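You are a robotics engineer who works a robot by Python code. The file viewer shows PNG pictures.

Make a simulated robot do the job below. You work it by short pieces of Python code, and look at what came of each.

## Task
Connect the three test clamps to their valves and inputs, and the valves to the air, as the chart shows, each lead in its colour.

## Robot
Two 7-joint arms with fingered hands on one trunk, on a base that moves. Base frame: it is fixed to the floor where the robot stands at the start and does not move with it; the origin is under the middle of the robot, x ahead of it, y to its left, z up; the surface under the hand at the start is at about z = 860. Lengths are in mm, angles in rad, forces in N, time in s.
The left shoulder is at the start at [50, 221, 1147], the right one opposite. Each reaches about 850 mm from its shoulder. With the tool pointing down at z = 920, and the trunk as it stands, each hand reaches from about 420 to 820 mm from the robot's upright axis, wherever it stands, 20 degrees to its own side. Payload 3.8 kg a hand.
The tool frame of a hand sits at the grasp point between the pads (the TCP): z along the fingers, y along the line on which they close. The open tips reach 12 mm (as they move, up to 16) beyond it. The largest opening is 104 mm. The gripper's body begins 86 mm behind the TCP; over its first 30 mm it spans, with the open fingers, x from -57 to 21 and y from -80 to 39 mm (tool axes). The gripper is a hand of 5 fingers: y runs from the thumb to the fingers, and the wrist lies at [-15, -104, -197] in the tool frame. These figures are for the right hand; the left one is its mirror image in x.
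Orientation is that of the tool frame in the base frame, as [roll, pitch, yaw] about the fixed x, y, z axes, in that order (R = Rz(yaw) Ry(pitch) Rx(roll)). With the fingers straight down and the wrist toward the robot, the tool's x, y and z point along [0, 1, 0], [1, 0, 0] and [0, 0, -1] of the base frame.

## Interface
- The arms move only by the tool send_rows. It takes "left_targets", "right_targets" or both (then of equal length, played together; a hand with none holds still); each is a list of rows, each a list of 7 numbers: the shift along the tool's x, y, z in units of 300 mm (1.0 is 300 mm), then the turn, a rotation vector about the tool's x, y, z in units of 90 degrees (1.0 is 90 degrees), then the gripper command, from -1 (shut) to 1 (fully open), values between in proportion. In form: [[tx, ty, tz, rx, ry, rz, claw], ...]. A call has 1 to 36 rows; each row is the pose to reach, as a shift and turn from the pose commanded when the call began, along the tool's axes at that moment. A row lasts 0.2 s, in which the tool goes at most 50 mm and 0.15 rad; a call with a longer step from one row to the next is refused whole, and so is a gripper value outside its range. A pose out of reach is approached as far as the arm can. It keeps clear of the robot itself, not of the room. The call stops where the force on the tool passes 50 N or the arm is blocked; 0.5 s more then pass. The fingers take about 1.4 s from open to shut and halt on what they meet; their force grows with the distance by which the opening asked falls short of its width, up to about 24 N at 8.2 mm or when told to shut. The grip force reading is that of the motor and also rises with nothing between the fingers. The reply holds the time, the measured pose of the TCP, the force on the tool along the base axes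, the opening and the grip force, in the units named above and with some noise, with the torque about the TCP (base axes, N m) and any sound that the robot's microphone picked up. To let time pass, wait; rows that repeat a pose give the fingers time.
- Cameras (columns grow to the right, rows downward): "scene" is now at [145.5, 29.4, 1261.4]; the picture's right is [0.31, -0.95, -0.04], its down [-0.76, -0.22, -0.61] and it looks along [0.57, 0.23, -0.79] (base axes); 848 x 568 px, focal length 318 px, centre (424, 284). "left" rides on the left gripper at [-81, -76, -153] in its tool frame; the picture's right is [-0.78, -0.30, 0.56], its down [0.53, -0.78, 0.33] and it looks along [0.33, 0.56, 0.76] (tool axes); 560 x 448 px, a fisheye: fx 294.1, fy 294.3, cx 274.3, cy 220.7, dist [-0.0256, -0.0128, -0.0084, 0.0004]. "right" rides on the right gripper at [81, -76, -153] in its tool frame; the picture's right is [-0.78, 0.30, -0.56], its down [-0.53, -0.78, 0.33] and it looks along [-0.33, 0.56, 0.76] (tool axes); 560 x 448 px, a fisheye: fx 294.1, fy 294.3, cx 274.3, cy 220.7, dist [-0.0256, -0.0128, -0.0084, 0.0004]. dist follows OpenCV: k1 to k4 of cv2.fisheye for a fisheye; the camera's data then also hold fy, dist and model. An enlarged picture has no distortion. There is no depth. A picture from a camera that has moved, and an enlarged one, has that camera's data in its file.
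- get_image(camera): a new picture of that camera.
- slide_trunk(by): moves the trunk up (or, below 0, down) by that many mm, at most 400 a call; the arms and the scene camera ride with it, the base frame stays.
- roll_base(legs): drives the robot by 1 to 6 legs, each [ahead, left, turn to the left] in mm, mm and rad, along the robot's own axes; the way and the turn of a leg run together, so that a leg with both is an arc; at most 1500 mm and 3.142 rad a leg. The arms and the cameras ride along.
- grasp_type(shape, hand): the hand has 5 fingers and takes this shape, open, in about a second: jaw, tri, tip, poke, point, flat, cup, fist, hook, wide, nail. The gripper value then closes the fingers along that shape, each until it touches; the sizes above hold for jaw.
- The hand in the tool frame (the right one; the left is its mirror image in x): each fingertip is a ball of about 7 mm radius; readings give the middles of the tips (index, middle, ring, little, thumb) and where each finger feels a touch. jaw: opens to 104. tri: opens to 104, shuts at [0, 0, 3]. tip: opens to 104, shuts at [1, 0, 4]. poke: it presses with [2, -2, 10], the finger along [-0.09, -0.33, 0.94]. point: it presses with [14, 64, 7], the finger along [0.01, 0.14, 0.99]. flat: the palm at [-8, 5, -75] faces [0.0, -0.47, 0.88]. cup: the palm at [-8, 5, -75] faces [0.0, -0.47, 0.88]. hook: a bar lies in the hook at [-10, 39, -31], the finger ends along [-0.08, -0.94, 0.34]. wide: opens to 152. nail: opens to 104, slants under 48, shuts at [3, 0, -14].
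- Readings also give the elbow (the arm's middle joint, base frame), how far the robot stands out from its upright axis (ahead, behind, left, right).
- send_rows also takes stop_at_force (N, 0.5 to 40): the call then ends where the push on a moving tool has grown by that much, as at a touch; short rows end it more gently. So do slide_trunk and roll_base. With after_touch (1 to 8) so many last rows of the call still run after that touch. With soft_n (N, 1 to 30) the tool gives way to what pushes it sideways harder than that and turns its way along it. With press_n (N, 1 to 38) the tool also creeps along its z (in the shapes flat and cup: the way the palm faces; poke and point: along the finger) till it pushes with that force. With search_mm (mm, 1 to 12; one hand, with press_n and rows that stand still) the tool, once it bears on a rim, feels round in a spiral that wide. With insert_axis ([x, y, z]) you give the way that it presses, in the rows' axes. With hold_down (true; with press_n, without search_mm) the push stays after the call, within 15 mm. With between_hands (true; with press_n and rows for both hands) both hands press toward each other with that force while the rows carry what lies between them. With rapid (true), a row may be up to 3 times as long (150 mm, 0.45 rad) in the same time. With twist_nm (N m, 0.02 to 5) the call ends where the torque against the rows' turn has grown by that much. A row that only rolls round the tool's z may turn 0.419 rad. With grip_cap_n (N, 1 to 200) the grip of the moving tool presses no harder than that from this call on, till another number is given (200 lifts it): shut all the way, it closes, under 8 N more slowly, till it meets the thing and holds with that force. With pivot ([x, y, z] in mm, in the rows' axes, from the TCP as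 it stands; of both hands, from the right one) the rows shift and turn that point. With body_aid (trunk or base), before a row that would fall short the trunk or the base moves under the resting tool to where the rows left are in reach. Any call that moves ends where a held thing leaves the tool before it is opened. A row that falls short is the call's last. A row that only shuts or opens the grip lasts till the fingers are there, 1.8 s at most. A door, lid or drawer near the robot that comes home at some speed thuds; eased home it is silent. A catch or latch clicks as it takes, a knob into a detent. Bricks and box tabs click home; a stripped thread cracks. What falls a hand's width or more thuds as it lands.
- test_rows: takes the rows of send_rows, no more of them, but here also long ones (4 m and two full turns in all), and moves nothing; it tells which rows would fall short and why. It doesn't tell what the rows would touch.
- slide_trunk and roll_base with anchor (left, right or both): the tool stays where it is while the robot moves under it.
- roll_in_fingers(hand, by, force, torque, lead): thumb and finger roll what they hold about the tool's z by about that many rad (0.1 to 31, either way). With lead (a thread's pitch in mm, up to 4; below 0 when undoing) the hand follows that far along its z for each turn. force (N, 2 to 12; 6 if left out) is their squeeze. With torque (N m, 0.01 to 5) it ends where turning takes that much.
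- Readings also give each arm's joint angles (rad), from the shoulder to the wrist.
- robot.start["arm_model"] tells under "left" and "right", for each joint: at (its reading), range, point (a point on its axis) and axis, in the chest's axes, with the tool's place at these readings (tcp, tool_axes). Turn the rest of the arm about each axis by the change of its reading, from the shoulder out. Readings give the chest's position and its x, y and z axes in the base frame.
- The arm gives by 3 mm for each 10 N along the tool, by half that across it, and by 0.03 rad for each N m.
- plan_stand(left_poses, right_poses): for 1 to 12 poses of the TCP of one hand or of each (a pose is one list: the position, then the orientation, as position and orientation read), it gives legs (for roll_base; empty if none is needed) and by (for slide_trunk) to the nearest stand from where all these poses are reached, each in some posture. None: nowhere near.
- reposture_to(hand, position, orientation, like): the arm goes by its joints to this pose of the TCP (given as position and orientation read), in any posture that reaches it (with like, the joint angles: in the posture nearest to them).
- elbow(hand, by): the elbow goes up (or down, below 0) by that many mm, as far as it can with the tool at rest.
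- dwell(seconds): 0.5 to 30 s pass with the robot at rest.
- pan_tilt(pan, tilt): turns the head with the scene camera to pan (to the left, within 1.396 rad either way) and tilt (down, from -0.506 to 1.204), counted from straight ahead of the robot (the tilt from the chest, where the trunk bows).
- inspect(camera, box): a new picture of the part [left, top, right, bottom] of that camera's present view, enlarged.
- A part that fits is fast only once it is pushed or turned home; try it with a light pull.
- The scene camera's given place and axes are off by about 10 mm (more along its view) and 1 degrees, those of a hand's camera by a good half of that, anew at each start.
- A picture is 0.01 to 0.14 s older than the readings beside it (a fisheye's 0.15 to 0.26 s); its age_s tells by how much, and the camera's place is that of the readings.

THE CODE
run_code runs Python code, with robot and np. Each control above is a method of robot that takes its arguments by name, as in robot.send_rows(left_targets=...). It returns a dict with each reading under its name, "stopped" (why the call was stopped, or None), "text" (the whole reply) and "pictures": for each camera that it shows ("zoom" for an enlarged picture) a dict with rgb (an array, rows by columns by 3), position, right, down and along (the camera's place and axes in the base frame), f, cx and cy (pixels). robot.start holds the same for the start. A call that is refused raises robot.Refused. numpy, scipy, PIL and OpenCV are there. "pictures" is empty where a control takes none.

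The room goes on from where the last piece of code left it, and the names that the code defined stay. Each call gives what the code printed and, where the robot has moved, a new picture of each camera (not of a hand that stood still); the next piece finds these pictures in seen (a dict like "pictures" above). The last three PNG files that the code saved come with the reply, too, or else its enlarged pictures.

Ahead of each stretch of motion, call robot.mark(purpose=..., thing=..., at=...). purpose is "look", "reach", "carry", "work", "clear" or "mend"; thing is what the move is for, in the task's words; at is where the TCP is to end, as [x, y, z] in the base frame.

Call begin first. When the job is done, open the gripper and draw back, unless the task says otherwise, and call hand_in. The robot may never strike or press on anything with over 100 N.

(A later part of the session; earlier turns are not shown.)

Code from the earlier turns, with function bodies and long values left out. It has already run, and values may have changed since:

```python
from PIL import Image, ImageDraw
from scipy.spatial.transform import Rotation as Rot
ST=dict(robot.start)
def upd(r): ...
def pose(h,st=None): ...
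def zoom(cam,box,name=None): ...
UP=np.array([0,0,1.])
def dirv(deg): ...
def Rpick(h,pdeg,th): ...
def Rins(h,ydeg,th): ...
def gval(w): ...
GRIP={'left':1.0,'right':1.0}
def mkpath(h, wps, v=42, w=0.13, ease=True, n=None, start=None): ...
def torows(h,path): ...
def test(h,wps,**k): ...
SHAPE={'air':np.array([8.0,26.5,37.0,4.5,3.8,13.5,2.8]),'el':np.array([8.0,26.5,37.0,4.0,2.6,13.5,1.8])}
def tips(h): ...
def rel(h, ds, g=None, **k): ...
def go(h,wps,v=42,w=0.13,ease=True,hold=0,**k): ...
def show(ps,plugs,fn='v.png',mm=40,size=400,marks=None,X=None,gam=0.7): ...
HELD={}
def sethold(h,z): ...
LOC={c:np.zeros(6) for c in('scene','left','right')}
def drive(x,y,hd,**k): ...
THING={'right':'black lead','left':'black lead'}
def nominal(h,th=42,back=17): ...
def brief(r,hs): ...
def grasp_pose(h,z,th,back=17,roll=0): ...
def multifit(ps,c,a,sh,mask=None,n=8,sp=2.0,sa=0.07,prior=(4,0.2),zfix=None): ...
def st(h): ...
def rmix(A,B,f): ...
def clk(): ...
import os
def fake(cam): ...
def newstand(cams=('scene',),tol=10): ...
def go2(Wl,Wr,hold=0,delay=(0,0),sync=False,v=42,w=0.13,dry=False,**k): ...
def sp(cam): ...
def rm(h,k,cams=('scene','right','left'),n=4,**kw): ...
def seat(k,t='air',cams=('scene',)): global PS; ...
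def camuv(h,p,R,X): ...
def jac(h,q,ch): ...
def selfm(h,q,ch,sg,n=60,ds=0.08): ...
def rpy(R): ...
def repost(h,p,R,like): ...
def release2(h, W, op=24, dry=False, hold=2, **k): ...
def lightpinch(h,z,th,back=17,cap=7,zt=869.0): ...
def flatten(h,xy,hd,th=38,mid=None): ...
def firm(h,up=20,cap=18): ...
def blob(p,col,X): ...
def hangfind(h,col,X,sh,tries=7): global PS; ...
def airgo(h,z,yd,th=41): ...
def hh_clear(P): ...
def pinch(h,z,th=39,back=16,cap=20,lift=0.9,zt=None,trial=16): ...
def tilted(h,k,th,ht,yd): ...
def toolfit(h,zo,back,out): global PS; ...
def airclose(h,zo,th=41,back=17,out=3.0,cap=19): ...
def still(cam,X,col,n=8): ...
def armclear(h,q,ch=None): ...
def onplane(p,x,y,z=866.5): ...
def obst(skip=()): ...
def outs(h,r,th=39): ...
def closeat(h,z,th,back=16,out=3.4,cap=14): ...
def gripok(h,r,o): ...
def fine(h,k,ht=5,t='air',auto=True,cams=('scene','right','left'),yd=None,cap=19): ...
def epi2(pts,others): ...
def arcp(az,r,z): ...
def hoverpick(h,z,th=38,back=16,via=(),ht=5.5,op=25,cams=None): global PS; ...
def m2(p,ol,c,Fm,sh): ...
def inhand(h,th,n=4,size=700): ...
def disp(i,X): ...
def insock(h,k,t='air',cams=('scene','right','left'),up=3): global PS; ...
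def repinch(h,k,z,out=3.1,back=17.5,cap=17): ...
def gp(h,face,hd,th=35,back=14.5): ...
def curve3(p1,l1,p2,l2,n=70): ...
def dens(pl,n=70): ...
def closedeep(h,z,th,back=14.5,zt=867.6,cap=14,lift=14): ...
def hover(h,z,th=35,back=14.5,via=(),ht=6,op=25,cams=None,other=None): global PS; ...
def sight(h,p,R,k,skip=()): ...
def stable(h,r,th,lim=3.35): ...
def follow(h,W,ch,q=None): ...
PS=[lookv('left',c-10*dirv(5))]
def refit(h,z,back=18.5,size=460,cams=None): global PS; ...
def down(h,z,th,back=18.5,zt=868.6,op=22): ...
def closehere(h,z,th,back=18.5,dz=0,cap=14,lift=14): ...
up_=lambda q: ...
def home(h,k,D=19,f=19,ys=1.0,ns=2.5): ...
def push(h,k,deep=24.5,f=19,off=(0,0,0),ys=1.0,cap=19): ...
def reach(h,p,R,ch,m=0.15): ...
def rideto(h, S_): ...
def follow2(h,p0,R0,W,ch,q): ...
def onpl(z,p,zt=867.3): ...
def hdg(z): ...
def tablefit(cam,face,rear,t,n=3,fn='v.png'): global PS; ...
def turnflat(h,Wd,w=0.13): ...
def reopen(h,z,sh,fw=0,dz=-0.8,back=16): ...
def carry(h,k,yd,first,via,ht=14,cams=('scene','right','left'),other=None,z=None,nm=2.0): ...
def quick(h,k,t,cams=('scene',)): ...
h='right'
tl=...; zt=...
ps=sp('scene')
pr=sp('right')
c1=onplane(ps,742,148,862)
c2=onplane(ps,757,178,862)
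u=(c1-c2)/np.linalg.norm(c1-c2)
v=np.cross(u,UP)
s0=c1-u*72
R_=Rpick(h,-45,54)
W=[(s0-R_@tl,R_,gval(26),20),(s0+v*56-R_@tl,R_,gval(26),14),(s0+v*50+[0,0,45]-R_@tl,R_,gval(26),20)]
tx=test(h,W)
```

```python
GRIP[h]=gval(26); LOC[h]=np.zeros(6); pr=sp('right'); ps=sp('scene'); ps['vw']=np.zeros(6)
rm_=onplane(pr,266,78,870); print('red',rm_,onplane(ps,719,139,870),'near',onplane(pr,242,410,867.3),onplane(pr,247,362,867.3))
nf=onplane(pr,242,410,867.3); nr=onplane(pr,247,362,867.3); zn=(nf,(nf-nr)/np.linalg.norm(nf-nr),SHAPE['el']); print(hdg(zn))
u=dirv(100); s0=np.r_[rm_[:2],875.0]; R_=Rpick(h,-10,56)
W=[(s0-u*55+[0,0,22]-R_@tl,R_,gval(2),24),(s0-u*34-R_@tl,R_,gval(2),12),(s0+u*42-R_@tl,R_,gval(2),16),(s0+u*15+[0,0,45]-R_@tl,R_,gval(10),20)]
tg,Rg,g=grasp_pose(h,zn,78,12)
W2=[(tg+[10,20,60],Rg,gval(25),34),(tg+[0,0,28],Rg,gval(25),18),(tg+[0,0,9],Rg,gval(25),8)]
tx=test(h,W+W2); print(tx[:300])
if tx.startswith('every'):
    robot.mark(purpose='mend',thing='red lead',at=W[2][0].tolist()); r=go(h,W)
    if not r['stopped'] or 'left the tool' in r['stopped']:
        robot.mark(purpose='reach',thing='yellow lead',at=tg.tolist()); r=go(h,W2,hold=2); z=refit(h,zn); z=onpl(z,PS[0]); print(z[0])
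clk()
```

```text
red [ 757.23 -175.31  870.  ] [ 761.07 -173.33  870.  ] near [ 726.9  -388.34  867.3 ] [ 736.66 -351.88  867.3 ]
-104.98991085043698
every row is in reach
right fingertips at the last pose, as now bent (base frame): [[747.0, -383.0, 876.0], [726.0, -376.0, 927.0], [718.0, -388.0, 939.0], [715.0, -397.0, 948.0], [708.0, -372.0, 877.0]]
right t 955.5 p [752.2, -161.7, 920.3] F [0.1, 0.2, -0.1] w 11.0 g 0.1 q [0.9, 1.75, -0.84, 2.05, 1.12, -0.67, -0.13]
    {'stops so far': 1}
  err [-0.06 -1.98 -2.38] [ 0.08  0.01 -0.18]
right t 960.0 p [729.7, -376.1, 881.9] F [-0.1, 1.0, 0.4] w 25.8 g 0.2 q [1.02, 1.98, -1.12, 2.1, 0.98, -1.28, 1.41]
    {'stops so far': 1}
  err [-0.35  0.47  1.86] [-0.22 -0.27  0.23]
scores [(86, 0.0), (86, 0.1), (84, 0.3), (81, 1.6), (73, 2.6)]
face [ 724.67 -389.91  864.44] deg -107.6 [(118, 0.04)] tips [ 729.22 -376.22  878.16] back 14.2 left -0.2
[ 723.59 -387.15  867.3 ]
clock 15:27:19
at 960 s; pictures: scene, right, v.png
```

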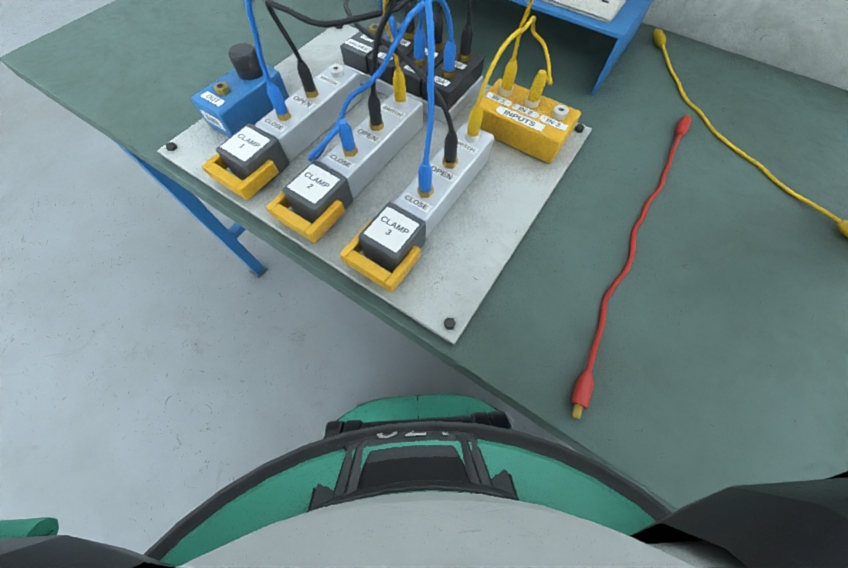

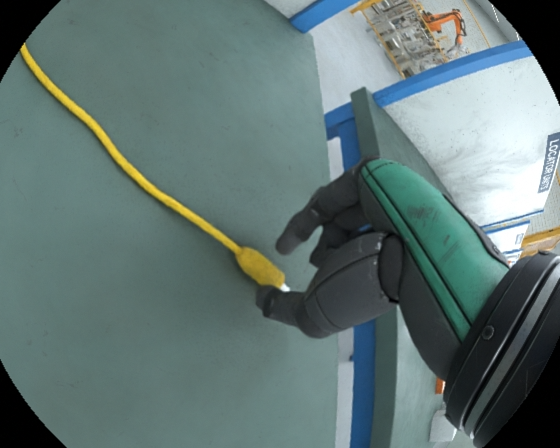

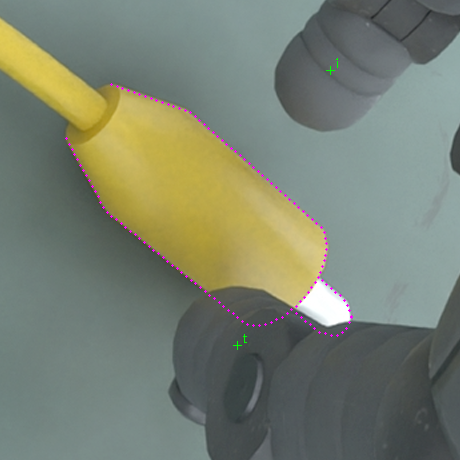

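```python
zkeep=z
r=rel(h,[[0,0,6],[0,0,14]])
r=upd(robot.slide_trunk(by=105,anchor='right')); print(r['stopped'],ST['chest position'],ST['left_elbow'],pose('left')[0],pose('right')[0])
if not r['stopped']:
    r=drive(98,-330,-4,anchor='right'); print(ST['left_elbow'],pose('left')[0],pose('right')[0],ST['right_joint angles']); newstand()
    tg,Rg,g=grasp_pose(h,zkeep,78,12)
    r=go(h,[(tg+[0,0,9],Rg,gval(25),8)],hold=2); z=refit(h,zkeep); z=onpl(z,PS[0]); print(z[0])
clk()
```

```text
right t 960.8 p [728.3, -376.1, 896.8] F [0.0, 0.4, -0.1] w 25.8 g 0.1 q [1.03, 2.0, -1.09, 2.11, 1.01, -1.3, 1.38]
    {'stops so far': 1}
None [64.5, -239.8, 1223.1] [-149.5, 222.2, 1190.0] [ 177.1  228.6 1302.2] [ 729.5 -376.3  896.2]
base [100.8, -332.9, -0.055] took 7.6 None None
[314.8, 124.6, 1192.5] [ 524.3 -119.6 1303.3] [ 731.2 -366.3  896.3] [1.267, -0.021, -1.325, 0.88, 0.461, -1.384, 1.07]
Traceback (most recent call last):
  File "code353", line 5, in <module>
    r=drive(98,-330,-4,anchor='right'); print(ST['left_elbow'],pose('left')[0],pose('right')[0],ST['right_joint angles']); newstand()
                                                                                                                           ~~~~~~~~^^
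  File "code157", line 67, in newstand
    s=least_squares(lambda x:np.r_[np.cross(T(x,X)-O,D).ravel()/0.5,x[2]/0.01],np.zeros(3),loss='soft_l1')
  File "code157", line 67, in <lambda>
    s=least_squares(lambda x:np.r_[np.cross(T(x,X)-O,D).ravel()/0.5,x[2]/0.01],np.zeros(3),loss='soft_l1')
                                            ~^^^^^
  File "code157", line 66, in <lambda>
    T=lambda x,X:(X-cen)@rodr(UP,x[2]).T+cen+[x[0],x[1],0]
                  ~^~~~
ValueError: operands could not be broadcast together with shapes (0,) (3,)
at 971 s; pictures: scene, right, left
```

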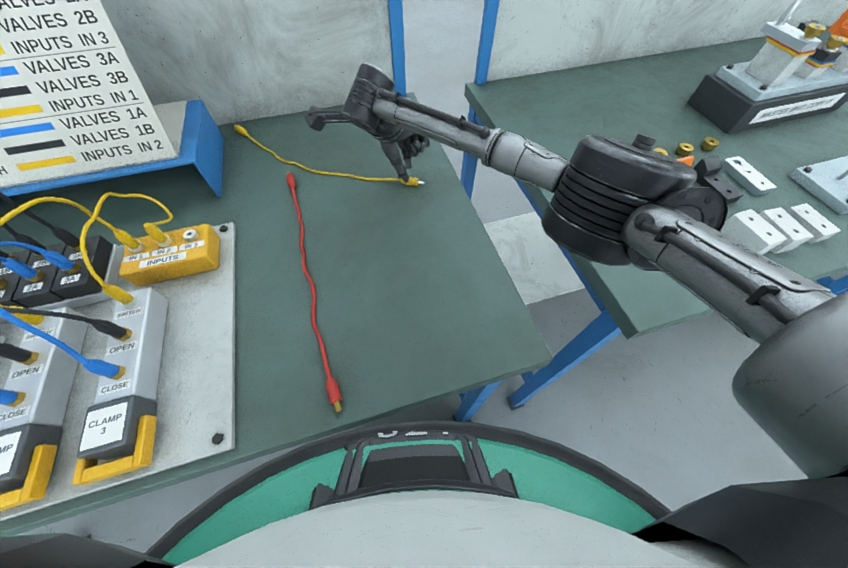

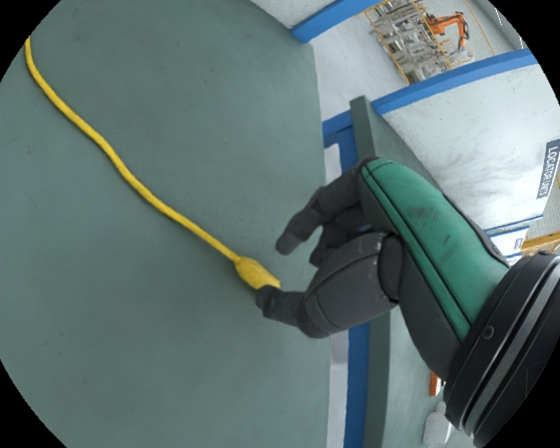

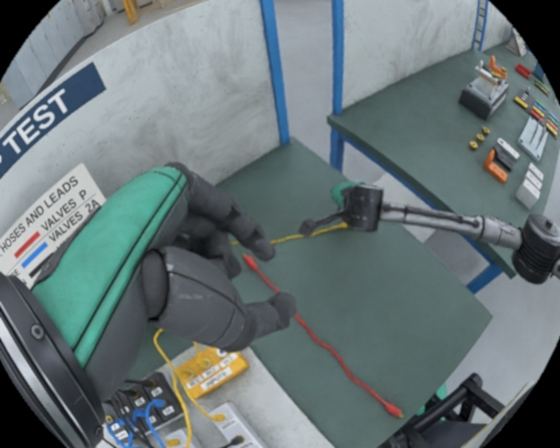

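```python
tg,Rg,g=grasp_pose(h,zkeep,78,12); robot.mark(purpose='reach',thing='yellow lead',at=tg.tolist())
r=go(h,[(tg+[0,0,9],Rg,gval(25),8)],hold=2); z=refit(h,zkeep); z0_=z; z=onpl(z,PS[0]); z=(0.3*np.r_[z0_[0][:2],867.3]+0.7*z[0],z[1],z[2]); print(z[0])
if z0_[3][0][0]>70 and z0_[3][0][1]<0.1 and np.linalg.norm(z[0]-zkeep[0])<8:
    r=lightpinch(h,z,78,back=12,cap=5,zt=869.6); o=outs(h,r,78)
    if o and min(o)>0:
        r=turnflat(h,[(690,-375,0.9,-105,78,16),(560,-365,0.9,-95,76,26),(548,-385,0.8,-75,62,14),(572,-418,0.6,-62,46,12),(580,-430,-0.4,-62,37.5,10)])
        if r and not r['stopped']: z=reopen(h,z,SHAPE['el'],fw=-1)
clk()
```

```text
right t 971.9 p [726.6, -373.6, 880.5] F [-0.7, -0.6, -0.5] w 25.8 g 0.1 q [1.24, -0.02, -1.33, 0.87, 0.43, -1.39, 1.13]
    {'stops so far': 1}
  err [-0.67  1.94  0.46] [-0.28 -0.01  0.15]
scores [(108, 0.0), (108, 0.0), (108, 0.1), (108, 0.1), (107, 0.2)]
face [ 724.15 -389.75  864.66] deg -107.2 [(136, 0.05)] tips [ 726.1  -373.7   876.77] back 15.8 left 2.9
[ 723.52 -387.95  867.3 ]
right t 974.0 p [727.7, -376.5, 873.9] F [0.7, -0.6, 0.8] w 26.1 g 0.1 q [1.23, -0.01, -1.33, 0.86, 0.43, -1.37, 1.13]
   STOPPED: stopped in row 7 (right hand): the force on the tool changed by as much as was asked; the commanded pose now lies on the row's line, as far along as the tool got {'right_touch': [None, None, None, None, [1.7, -24.6, 11.6]], 'stops so far': 1}
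  tips [ 727.2  -376.58  870.17] aim [ 727.07 -376.49  867.3 ]
right t 975.9 p [727.4, -377.1, 871.8] F [0.4, -0.5, 2.0] w 12.3 g 5.2 q [1.23, -0.01, -1.33, 0.87, 0.43, -1.37, 1.13]
    {'right_touch': [[0.6, 9.5, 5.6], None, None, None, [1.0, -6.7, 3.9]], 'stops so far': 1}
  tips [1.4, 12.8, 4.3] [-0.1, -12.9, 3.6]
  touch out [5.6, 4.0] g 5.2
right t 979.7 p [577.0, -426.8, 872.5] F [-0.9, 0.7, 2.5] w 9.9 g 5.1 q [1.24, 0.41, -1.82, 1.84, 0.07, -1.64, 0.79]
    {'right_touch': [[0.4, 8.2, 4.0], None, None, None, [0.3, -7.2, 3.6]], 'stops so far': 1}
  err [-1.76  0.76  2.18] [-0.05 -0.    0.17]
  tips [1.4, 12.8, 4.3] [-0.4, -12.1, 3.1]
  touch out [2.8, 2.4] g 5.1
  tips [ 578.55 -428.96  869.85]
right t 981.6 p [577.6, -427.5, 870.8] F [0.1, 0.1, -0.9] w 21.6 g 0.0 q [1.24, 0.41, -1.82, 1.84, 0.07, -1.64, 0.79]
    {'stops so far': 1}
  tips [0.0, 18.4, 4.4] [0.4, -18.3, 3.4]
scores [(69, 0.0), (67, 0.5), (60, 3.5), (56, 1.1), (40, 4.9)]
face [ 580.93 -446.51  866.76] deg -85.6 [(93, 0.03)] tips [ 579.05 -430.1   868.27] back 16.5 left 0.6
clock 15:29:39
at 982 s; pictures: scene, right, v.png
```

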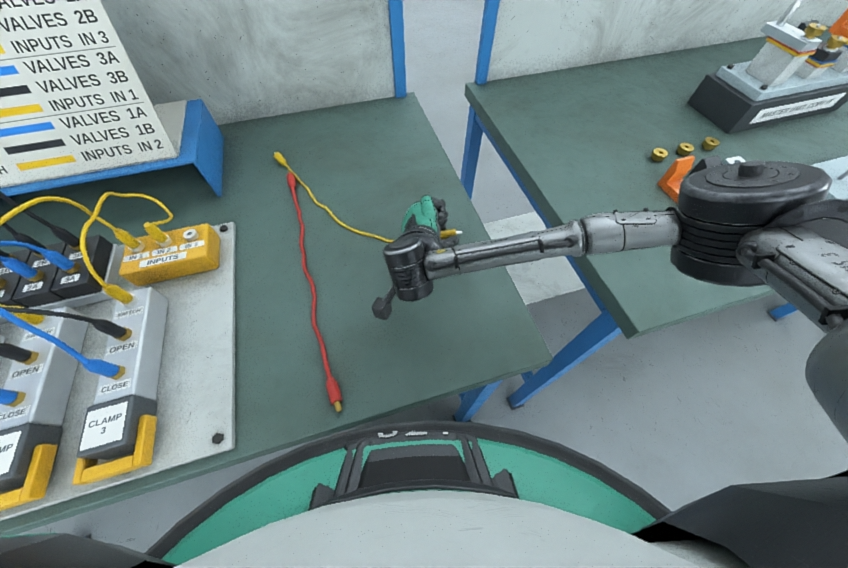

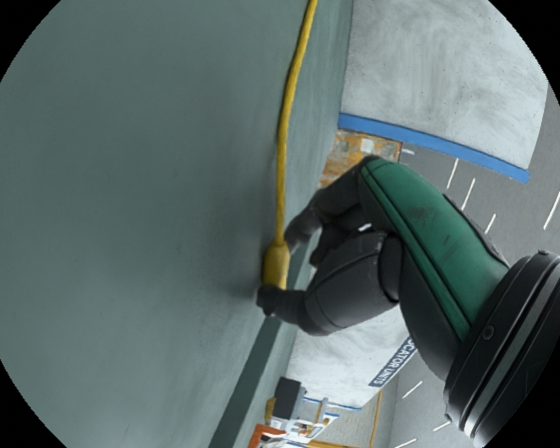

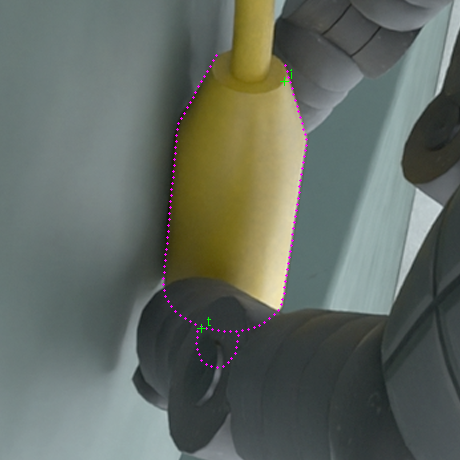

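```python
zR=z; R_=Rpick(h,-80,37.5); print(test(h,[(pose(h)[0],R_,0,10)])[:150])
ps=zoom('scene',[240,135,345,205]); ps['vw']=np.zeros(6); Image.fromarray(np.asarray(ps['rgb'])).save('a.png')
f1=onplane(sp('scene'),277,154,867.3); r1=onplane(sp('scene'),285,165,867.3); a1=(f1-r1)/np.linalg.norm(f1-r1)
zL=multifit([ps],f1,a1,SHAPE['el'],n=4,zfix=867.3,prior=(6,0.25)); print(zL[3]); show([ps],[zL[:3]],size=400,mm=60); zL=onpl(zL,ps); print(zL[0],hdg(zL),'red',onplane(sp('scene'),290,173,867),onplane(sp('scene'),294,190,867)); clk()
```

```text
every row is in reach
right fingertips at the last pose, as now bent (base frame): [[597.0, -428.0, 867.0], [569.0, -397.0, 906.0], [568.0, -400.0, 92
scores [(100, 0.0), (100, 0.3), (95, 4.0), (47, 6.2)]
[(130, 0.01)]
[840.81 -83.2  867.3 ] 33.64685047206681 red [ 779.83 -117.31  867.  ] [ 726.36 -130.84  867.  ]
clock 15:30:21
at 982 s; pictures: scene, a.png, v.png
```

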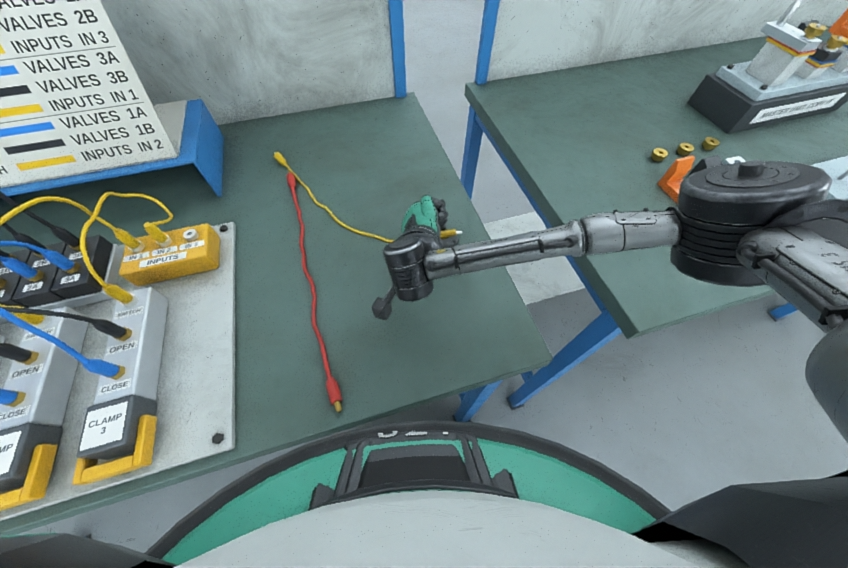

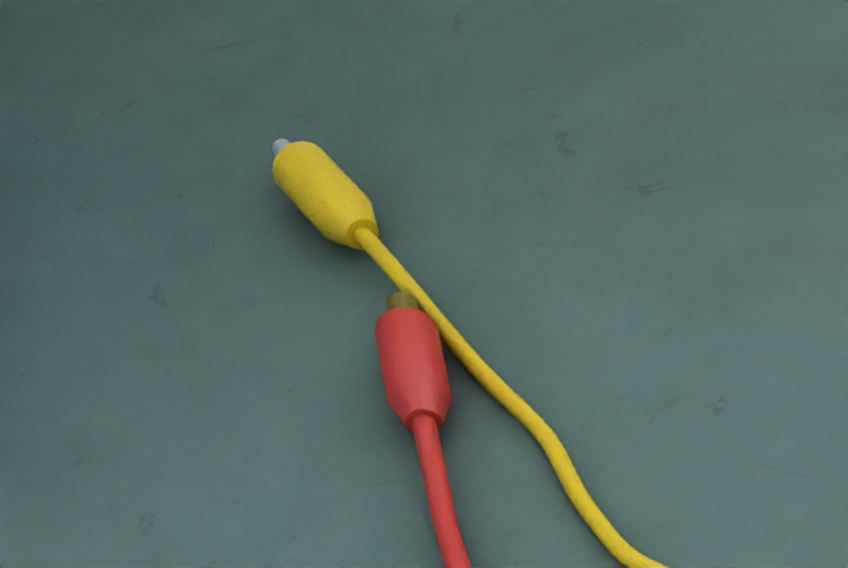

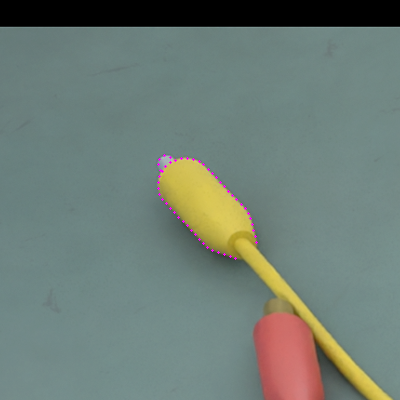

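```python
THING['left']='yellow lead'
def pinchpose(h,z,th,back,zt):
    p,R=pose(h); tl=R.T@(tips(h).mean(0)-p); R1=Rpick(h,hdg(z),th); return np.r_[(z[0]-back*z[1])[:2],zt]-R1@tl,R1
tg,Rg,g=grasp_pose('left',zL,36.5,16); pL,RL=pose('left')
Wl=[(np.array([660,-130,1130.]),rmix(RL,Rg,0.6),gval(26),44),(tg+[-15,-10,70],Rg,gval(26),36),(tg+[0,0,22],Rg,gval(26),16),(tg+[0,0,7],Rg,gval(26),6)]
pr_,Rr_=pinchpose('right',(zR[0],dirv(-82),zR[2]),37.5,17.5,868.6)
Wr=[(pr_+[0,0,1],Rr_,gval(22),4)]
P,ok=go2(Wl,Wr,dry=True); print(hh_clear(P))
if ok:
    robot.mark(purpose='reach',thing='yellow lead',at=tg.tolist())
    r=go2(Wl,Wr,hold=2,grip_cap_n=200)
    zR=refit('right',zR); os.replace('v.png','a.png'); zL=refit('left',zL)
clk()
```

```text
22 rows every row is in reach
left 
127
left t 986.5 p [826.2, -93.9, 876.0] F [-0.8, -0.8, -0.9] w 26.4 g 0.1 q [0.88, 0.63, -0.95, 1.19, 0.38, -0.47, -0.46]
right t 986.5 p [578.9, -427.1, 871.1] F [-0.1, -0.7, 0.1] w 21.6 g 0.0 q [1.18, 0.22, -1.71, 1.59, 0.16, -1.87, 0.89]
    {'stops so far': 1}
scores [(56, 0.0), (56, 0.1), (56, 0.0), (55, 0.2), (55, 0.1)]
face [ 580.59 -448.07  867.61] deg -84.1 [(76, 0.02)] tips [ 579.37 -430.03  868.56] back 18.1 left -0.6
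scores [(60, 0.0), (60, 0.5), (60, 0.5), (39, 5.3), (36, 5.0)]
face [849.31 -80.21 865.68] deg 33.8 [(82, 0.02)] tips [828.48 -92.07 873.72] back 23.9 left -1.7
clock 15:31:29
at 987 s; pictures: scene, right, left, a.png, v.png
```

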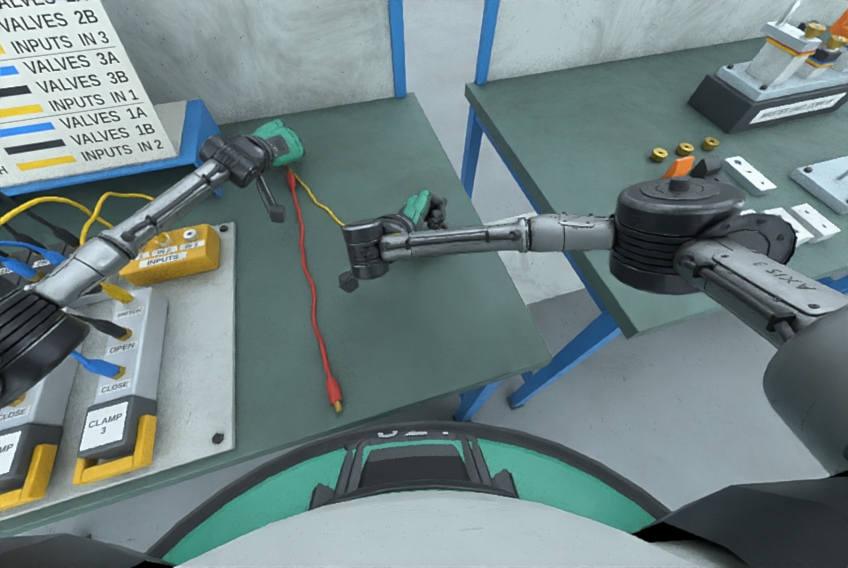

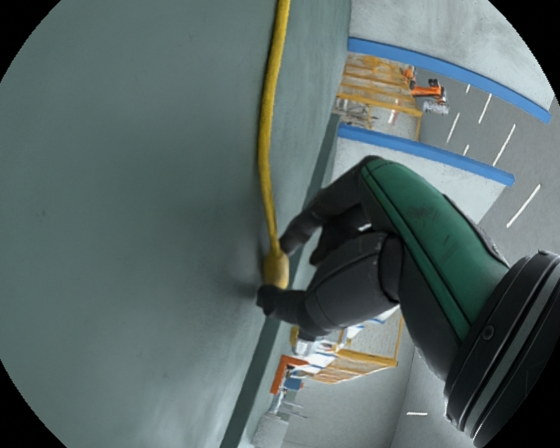

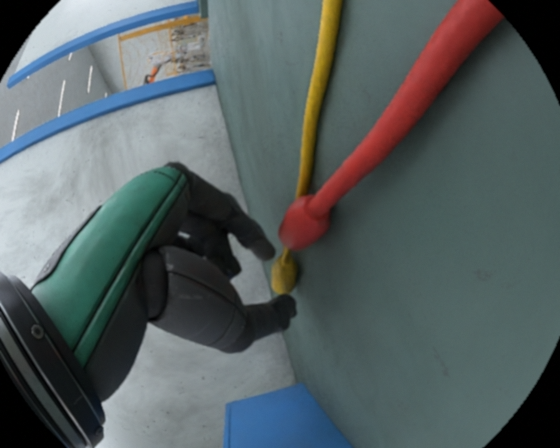

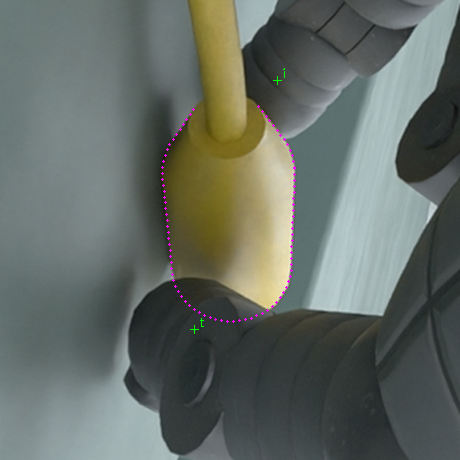

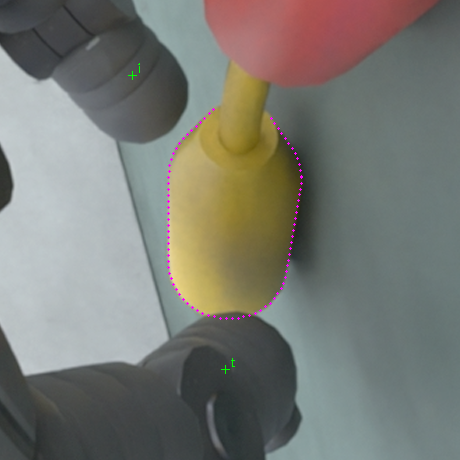

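```python
def rel2(dl,dr,gl,gr,**k):
    rows={}
    for hh,ds,gs in (('left',dl,gl),('right',dr,gr)):
        R=pose(hh)[1]; gs=gs if isinstance(gs,list) else [gs]*len(ds)
        rows[hh+'_targets']=[[float(x) for x in np.r_[R.T@np.array(d,float)/300,0,0,0,gg]] for d,gg in zip(ds,gs)]; GRIP[hh]=gs[-1]
    r=upd(robot.send_rows(**rows,**k)); brief(r,['left','right']); return r
def totable(h,z,th,back,zt=868.0):
    g1,R1=pinchpose(h,z,th,back,zt); robot.mark(purpose='reach',thing=THING[h],at=g1.tolist())
    P=mkpath(h,[(g1+[0,0,1.8],R1,gval(23),3),(g1,R1,gval(23),1.0)],w=0.05,ease=False); P+=[P[-1]]
    r=upd(robot.send_rows(**{h+'_targets':torows(h,P)})); GRIP[h]=gval(23); brief(r,[h]); print('  tips',tips(h).mean(0))
    if not r.get(h+'_touch'):
        r=rel(h,[[0,0,-d] for d in (0.7,1.3,1.3)]); print('  tips',tips(h).mean(0))
    return r
def close2(zs,ths,backs,dzs,cap=14):
    D={}
    for hh in zs:
        d=zs[hh][0]-backs[hh]*zs[hh][1]-tips(hh).mean(0); d[2]=dzs[hh]
        if np.hypot(*d[:2])<2.0: d[:2]=0
        D[hh]=[d*0.6,d,d,d,d]
    r=rel2(D['left'],D['right'],[GRIP['left']]*3+[-1,-1],[GRIP['right']]*3+[-1,-1],grip_cap_n=cap); o={hh:outs(hh,r,ths[hh]) for hh in zs}
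    if not all(o.values()) or min(np.mean(x) for x in o.values())<0: return r,None
    robot.mark(purpose='carry',thing=THING['left'],at=(pose('left')[0]+[0,0,14]).tolist())
    L=[[0,0,d] for d in (2,6,12,14)]; r=rel2(L,L,-1,-1)
    for hh in zs: st(hh); o[hh]=outs(hh,r,ths[hh]); HELD[hh]=nominal(hh,ths[hh],16)+(zs[hh][2],)
    return r,o
r=totable('left',zL,36.5,20.5); zL2=refit('left',zL); clk()
```

```text
left t 987.8 p [828.5, -92.9, 871.2] F [0.3, -0.1, 0.7] w 23.8 g 0.0 q [0.88, 0.61, -0.95, 1.16, 0.38, -0.44, -0.47]
    {'stops so far': 1}
  tips [830.22 -90.78 869.52]
left t 988.6 p [828.2, -93.0, 869.9] F [-0.2, -0.1, -0.1] w 24.1 g 0.1 q [0.88, 0.61, -0.95, 1.16, 0.38, -0.45, -0.46]
    {'stops so far': 1}
  tips [829.92 -90.88 868.22]
scores [(56, 0.0), (56, 0.3), (55, 0.1), (55, 0.0), (55, 0.0)]
face [847.67 -78.89 866.45] deg 34.6 [(77, 0.03)] tips [829.92 -90.88 868.22] back 21.4 left -0.2
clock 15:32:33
at 989 s; pictures: scene, left, v.png
```

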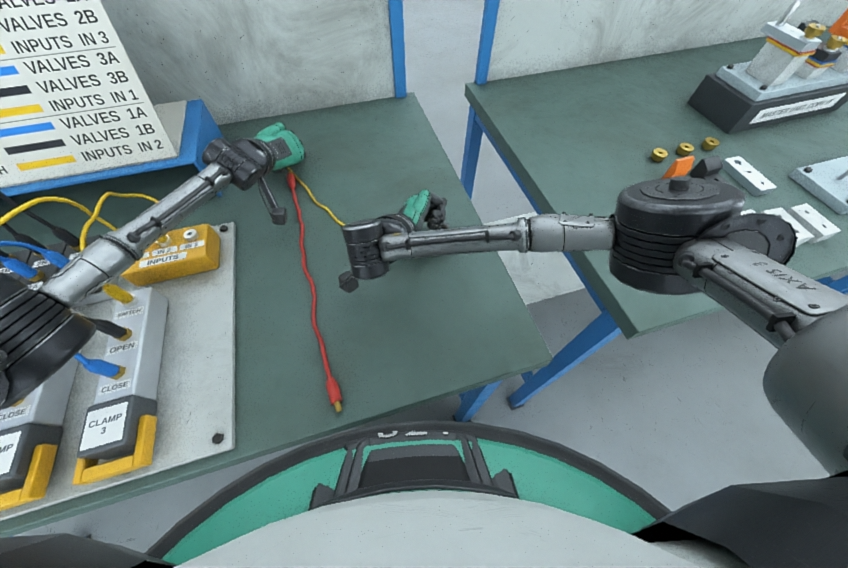

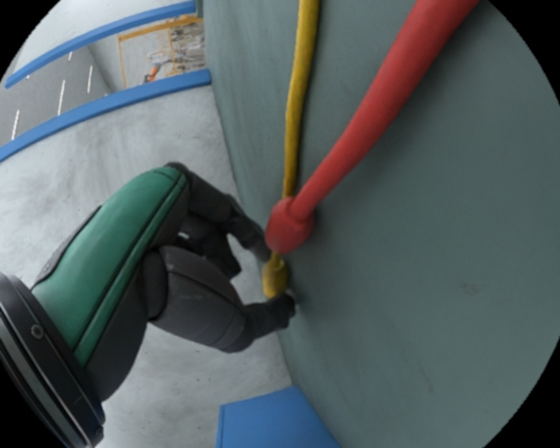

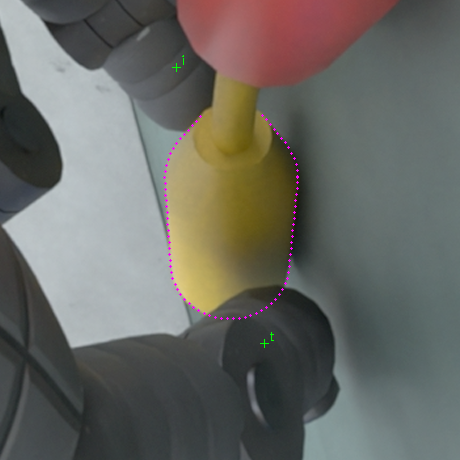

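```python
import inspect as _i
clk()
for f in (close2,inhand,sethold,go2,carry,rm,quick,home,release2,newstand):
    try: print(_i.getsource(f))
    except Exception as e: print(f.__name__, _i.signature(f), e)
brief()
```

```text
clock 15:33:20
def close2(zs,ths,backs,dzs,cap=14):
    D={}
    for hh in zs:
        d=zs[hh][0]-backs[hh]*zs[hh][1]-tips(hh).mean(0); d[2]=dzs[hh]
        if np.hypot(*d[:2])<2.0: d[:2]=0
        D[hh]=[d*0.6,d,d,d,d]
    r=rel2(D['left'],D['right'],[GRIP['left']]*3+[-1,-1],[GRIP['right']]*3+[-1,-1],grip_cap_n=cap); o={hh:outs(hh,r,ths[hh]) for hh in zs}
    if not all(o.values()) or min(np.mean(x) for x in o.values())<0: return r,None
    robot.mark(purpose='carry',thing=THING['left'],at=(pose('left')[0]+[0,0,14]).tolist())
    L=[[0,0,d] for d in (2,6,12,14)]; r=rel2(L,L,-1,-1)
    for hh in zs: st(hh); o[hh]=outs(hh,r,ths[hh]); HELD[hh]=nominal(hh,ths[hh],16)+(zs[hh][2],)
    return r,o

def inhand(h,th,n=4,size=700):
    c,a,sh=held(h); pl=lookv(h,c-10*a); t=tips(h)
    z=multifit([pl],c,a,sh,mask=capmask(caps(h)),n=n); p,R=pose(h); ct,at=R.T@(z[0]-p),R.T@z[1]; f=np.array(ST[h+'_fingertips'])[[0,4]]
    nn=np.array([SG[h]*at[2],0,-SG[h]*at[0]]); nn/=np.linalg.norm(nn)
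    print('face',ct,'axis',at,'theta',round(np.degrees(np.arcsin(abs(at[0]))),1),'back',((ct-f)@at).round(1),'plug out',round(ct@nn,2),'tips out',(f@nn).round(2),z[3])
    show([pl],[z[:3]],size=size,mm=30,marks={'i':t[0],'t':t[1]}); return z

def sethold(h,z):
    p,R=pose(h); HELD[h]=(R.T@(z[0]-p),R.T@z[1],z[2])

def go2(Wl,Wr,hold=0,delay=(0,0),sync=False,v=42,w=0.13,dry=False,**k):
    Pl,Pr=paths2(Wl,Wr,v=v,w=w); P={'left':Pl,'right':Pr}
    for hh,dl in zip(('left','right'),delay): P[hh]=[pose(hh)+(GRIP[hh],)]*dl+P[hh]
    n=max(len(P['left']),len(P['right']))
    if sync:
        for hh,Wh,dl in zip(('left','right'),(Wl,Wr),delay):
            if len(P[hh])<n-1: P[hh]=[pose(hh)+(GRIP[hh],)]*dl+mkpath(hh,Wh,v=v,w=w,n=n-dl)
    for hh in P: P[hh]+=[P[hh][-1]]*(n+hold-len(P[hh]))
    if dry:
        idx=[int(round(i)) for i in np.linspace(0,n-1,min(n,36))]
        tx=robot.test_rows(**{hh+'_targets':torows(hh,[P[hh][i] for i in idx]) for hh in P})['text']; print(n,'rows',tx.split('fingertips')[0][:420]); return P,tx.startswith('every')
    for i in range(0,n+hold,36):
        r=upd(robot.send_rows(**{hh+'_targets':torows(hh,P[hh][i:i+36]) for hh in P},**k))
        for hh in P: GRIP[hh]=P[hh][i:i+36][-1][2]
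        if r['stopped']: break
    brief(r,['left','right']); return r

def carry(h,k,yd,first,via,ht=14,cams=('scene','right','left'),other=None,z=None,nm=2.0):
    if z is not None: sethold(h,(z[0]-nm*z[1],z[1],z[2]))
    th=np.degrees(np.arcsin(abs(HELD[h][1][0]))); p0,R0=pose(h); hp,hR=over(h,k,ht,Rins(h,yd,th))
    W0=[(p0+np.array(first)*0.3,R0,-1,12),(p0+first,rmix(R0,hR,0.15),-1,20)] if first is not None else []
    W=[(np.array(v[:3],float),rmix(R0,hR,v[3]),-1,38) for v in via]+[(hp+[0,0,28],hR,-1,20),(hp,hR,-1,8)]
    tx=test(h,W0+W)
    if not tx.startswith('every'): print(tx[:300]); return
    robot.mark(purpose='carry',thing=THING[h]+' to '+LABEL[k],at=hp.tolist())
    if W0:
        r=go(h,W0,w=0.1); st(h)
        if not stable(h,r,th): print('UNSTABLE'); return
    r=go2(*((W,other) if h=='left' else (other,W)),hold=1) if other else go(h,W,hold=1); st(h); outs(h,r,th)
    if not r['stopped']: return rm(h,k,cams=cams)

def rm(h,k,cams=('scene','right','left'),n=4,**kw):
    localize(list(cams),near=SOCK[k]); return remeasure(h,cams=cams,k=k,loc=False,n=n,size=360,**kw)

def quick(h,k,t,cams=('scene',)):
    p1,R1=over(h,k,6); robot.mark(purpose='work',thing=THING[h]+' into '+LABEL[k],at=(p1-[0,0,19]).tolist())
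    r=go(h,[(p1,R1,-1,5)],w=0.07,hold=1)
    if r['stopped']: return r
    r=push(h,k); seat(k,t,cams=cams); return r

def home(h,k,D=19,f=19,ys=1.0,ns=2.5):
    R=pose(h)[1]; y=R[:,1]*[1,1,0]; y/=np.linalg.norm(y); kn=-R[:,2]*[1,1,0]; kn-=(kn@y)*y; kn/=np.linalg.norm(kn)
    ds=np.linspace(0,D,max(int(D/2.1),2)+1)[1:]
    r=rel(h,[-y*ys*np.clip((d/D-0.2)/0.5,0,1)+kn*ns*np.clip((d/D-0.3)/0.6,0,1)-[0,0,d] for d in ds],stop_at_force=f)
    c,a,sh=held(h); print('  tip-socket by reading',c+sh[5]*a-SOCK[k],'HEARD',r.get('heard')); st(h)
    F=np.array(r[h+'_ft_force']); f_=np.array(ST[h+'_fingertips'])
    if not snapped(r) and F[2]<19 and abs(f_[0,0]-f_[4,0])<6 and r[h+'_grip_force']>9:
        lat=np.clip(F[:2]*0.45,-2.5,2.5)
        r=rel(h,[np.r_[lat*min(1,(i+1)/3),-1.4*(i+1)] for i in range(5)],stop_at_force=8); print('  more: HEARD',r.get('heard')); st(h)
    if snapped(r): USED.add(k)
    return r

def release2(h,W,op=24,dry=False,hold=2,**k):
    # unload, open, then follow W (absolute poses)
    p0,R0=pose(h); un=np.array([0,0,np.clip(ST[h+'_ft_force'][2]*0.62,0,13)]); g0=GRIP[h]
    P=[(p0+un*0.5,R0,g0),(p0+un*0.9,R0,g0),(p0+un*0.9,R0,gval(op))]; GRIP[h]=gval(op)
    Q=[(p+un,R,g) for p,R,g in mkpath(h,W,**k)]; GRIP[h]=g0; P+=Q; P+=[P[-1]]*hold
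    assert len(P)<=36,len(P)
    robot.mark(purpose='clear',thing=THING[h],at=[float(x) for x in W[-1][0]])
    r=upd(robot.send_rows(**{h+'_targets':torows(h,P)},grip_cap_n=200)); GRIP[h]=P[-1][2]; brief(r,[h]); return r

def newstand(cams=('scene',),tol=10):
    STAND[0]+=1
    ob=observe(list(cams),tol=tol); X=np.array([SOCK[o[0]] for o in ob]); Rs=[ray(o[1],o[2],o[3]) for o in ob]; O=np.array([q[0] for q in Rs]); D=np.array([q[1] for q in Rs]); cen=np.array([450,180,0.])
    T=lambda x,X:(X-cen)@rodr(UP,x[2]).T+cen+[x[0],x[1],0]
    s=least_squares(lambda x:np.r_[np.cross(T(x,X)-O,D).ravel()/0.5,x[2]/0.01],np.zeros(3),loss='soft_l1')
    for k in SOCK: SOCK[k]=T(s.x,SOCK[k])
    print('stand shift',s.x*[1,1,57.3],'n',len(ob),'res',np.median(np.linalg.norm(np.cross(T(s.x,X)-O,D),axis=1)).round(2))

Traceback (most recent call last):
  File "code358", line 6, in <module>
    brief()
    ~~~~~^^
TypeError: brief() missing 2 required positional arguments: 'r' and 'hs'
at 989 s; pictures: none, as the robot has not moved
```

```python
robot.mark(purpose='reach',thing='yellow lead',at=pose('left')[0].tolist())
r,o=close2({'left':zL2,'right':zR},{'left':36.5,'right':37.5},{'left':19.5,'right':17.5},{'left':-0.7,'right':-0.4})
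print(o)
if o:
    zl=inhand('left',36.5); zr=inhand('right',37.5)
clk()
```

```text
left t 990.9 p [828.1, -92.8, 869.9] F [0.0, 0.0, 1.9] w 13.2 g 6.7 q [0.88, 0.61, -0.95, 1.16, 0.37, -0.45, -0.46]
right t 990.9 p [578.8, -425.7, 871.6] F [-0.3, -0.8, 0.8] w 11.5 g 14.0 q [1.18, 0.23, -1.71, 1.59, 0.16, -1.87, 0.88]
    {'left_touch': [[-1.7, 8.1, 4.8], None, None, None, [0.7, -8.0, 3.3]], 'right_touch': [[0.4, 6.8, 3.0], None, None, None, [-0.2, -8.2, 3.6]], 'stops so far': 1}
  touch out [4.2, 1.4] g 6.7
  touch out [2.1, 2.0] g 14.0
left t 992.1 p [828.1, -92.8, 883.3] F [0.2, -0.4, -0.8] w 13.4 g 6.3 q [0.89, 0.63, -0.95, 1.19, 0.4, -0.48, -0.47]
right t 992.1 p [579.2, -424.7, 885.5] F [0.5, 0.2, -1.2] w 11.5 g 14.1 q [1.19, 0.24, -1.7, 1.62, 0.18, -1.9, 0.87]
    {'left_touch': [[-0.8, 7.3, 3.7], None, None, None, [0.4, -8.0, 3.0]], 'right_touch': [[1.6, 6.8, 3.3], None, None, None, [-1.0, -7.4, 3.7]], 'stops so far': 1}
  tips [-0.1, 11.9, 4.0] [-0.2, -14.4, 1.8]
  touch out [2.8, 1.5] g 6.3
  tips [0.8, 11.5, 4.1] [-0.1, -13.5, 3.2]
  touch out [3.3, 1.5] g 14.1
{'left': [2.8, 1.5], 'right': [3.3, 1.5]}
scores [(46, 0.0), (45, 0.1), (45, 0.2), (45, 0.3)]
face [13.23  0.18 22.79] axis [ 0.61 -0.02  0.79] theta 37.6 back [23.3 24.5] plug out 3.42 tips out [2.52 1.26] [(65, 0.03)]
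scores [(48, 0.0), (48, 0.1), (48, 0.2), (47, 0.1)]
face [-10.16   0.3   19.86] axis [-0.63 -0.05  0.78] theta 38.7 back [19.7 18.6] plug out 4.5 tips out [3.19 1.92] [(67, 0.03)]
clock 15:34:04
at 992 s; pictures: scene, right, left, v.png
```

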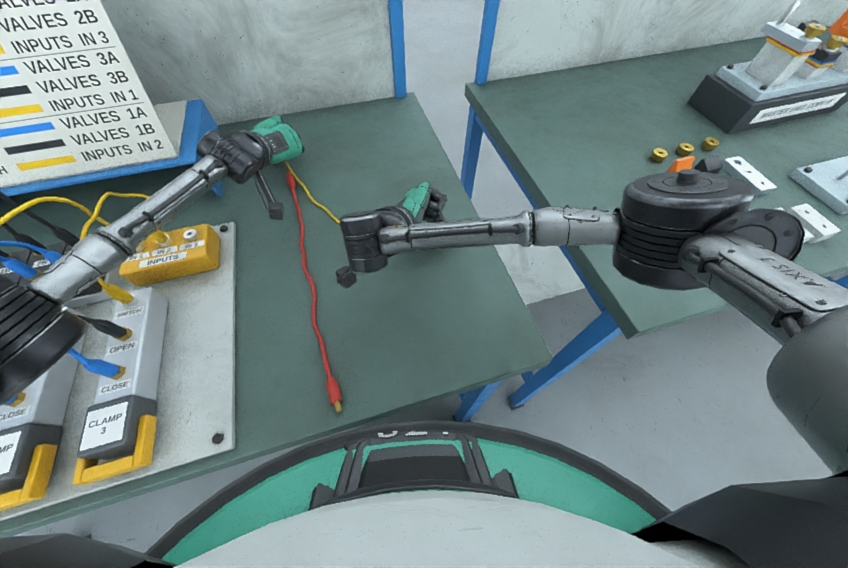

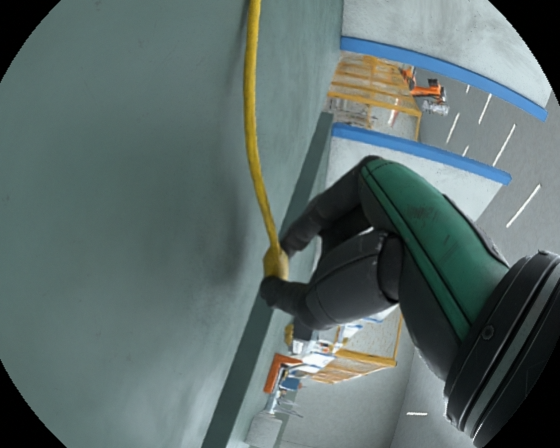

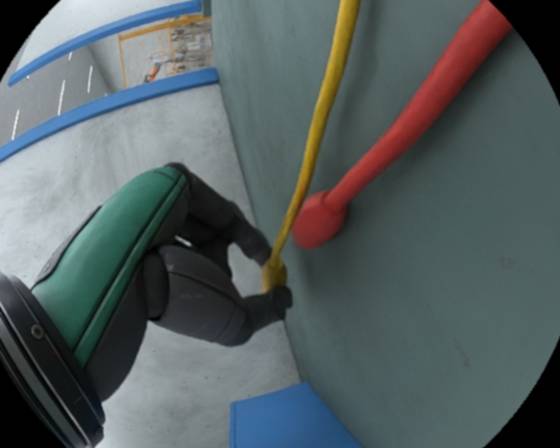

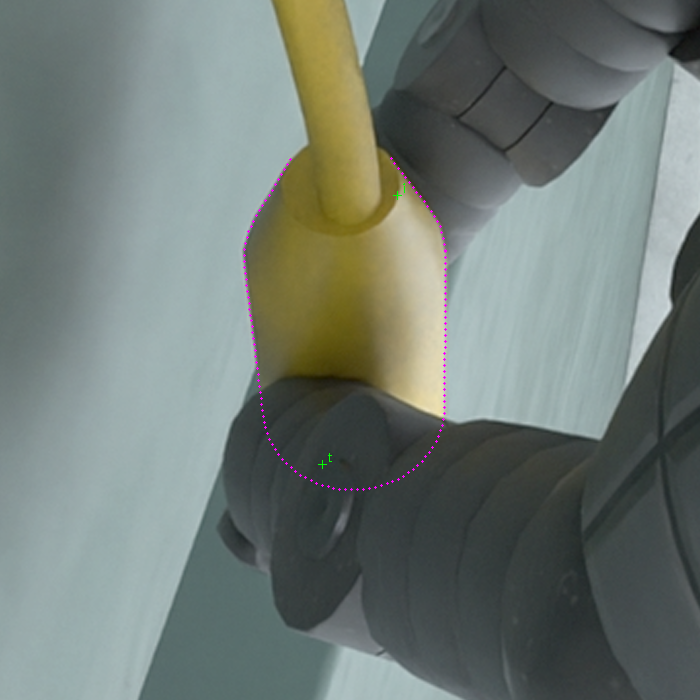

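```python
sethold('left',(zl[0]-2.5*zl[1],zl[1],zl[2])); sethold('right',(zr[0]-1.5*zr[1],zr[1],zr[2]))
print(pose('left'),pose('right'))
```

```text
(array([828.1, -92.8, 883.3]), array([[ 0.49,  0.56,  0.67],
       [ 0.33, -0.83,  0.45],
       [ 0.8 , -0.  , -0.6 ]])) (array([ 579.2, -424.7,  885.5]), array([[-0.08,  0.99,  0.11],
       [ 0.61,  0.14, -0.78],
       [-0.79,  0.  , -0.61]]))
at 992 s; pictures: none, as the robot has not moved
```

```python
pl0,Rl0=pose('left'); pr0,Rr0=pose('right')
RlE=Rins('left',7,37.6); RrE=Rins('right',17,38.7)
plE=np.array([598,-313,1230.]); prE=np.array([663,-494,1100.])
u=(pr0-pl0); u/=np.linalg.norm(u)
print(np.degrees(Rot.from_matrix(Rl0.T@RlE).magnitude()),np.degrees(Rot.from_matrix(Rr0.T@RrE).magnitude()))
Wl=[(pl0+u*22+[0,0,35],rmix(Rl0,RlE,0.08),-1,14),(np.array([760,-165,1040.]),rmix(Rl0,RlE,0.45),-1,32),(plE,RlE,-1,36)]
Wr=[(pr0-u*12+[0,0,35],rmix(Rr0,RrE,0.08),-1,14),(np.array([600,-440,1000.]),rmix(Rr0,RrE,0.45),-1,32),(prE,RrE,-1,36)]
P,ok=go2(Wl,Wr,sync=True,dry=True); print(ok,hh_clear(P))
for i in range(0,len(P['left']),2):
    E={}
    for hh in P:
        p,R,_=P[hh][i]; c,a,sh=HELD[hh]; E[hh]=(p+R@(c-45*a),-R@a)
    d=E['right'][0]-E['left'][0]; L=np.linalg.norm(d); print(i,round(L),round(np.degrees(np.arccos(E['left'][1]@d/L))),round(np.degrees(np.arccos(-E['right'][1]@d/L))))
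```

```text
106.72972791966491 91.36581559740871
18 rows every row is in reach
left 
True 116
0 369 16 44
2 346 14 45
4 322 19 45
6 300 33 46
8 281 49 47
10 245 68 44
12 222 88 44
14 214 108 47
16 221 122 54
at 992 s; pictures: scene
```

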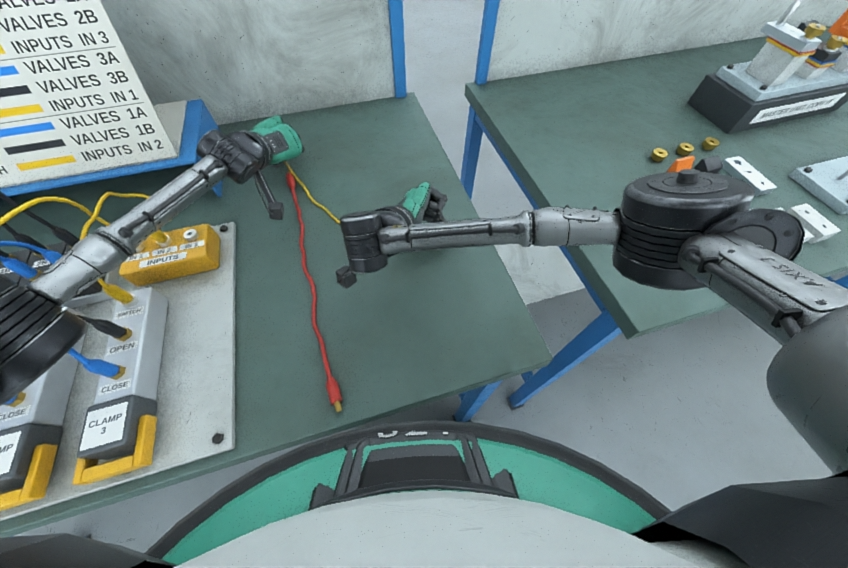

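```python
robot.mark(purpose='carry',thing='yellow lead to INPUTS IN3 and CLAMP 1 SWITCH',at=prE.tolist())
r=go2(Wl[:1],Wr[:1],sync=True)
okl=stable('left',r,37.6); okr=stable('right',r,38.7); st('left'); st('right')
if okl and okr:
    r=go2(Wl[1:],Wr[1:],sync=True,hold=1); outs('left',r,37.6); outs('right',r,38.7); st('left'); st('right')
clk()
```

```text
left t 993.4 p [815.9, -109.8, 917.4] F [0.5, -0.4, 0.2] w 13.4 g 5.9 q [0.92, 0.67, -0.93, 1.32, 0.47, -0.62, -0.37]
right t 993.4 p [585.7, -415.9, 918.2] F [-0.4, 0.1, -1.4] w 11.5 g 14.1 q [1.22, 0.28, -1.58, 1.7, 0.25, -1.87, 0.84]
    {'left_touch': [[-1.5, 7.4, 3.7], None, None, None, [0.3, -8.7, 3.1]], 'right_touch': [[1.0, 7.0, 3.0], None, None, None, [-0.5, -8.6, 2.8]], 'stops so far': 1}
  touch out [3.4, 1.7] g 5.9
  touch out [2.7, 1.4] g 14.1
  tips [-0.1, 11.9, 4.0] [-0.2, -14.4, 1.8]
  tips [0.8, 11.5, 4.1] [-0.1, -13.5, 3.2]
left t 996.9 p [597.9, -316.5, 1230.8] F [-0.6, -1.1, -0.2] w 12.8 g 5.9 q [1.11, 0.36, -0.43, 2.02, 0.79, -1.79, 1.29]
right t 996.9 p [664.7, -493.9, 1102.4] F [0.3, -0.1, -0.1] w 11.5 g 13.9 q [1.09, 0.74, -0.66, 1.49, 1.57, -1.23, 0.36]
    {'left_touch': [[-1.1, 7.8, 3.6], None, None, None, [0.8, -8.0, 3.7]], 'right_touch': [[1.5, 7.0, 3.5], None, None, None, [0.3, -8.1, 2.3]], 'stops so far': 1}
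  touch out [3.1, 1.6] g 5.9
  touch out [3.4, 1.7] g 13.9
  tips [-0.1, 11.9, 4.0] [-0.2, -14.4, 1.8]
  tips [0.8, 11.5, 4.1] [-1.3, -13.0, 3.3]
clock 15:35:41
at 997 s; pictures: scene, right, left
```

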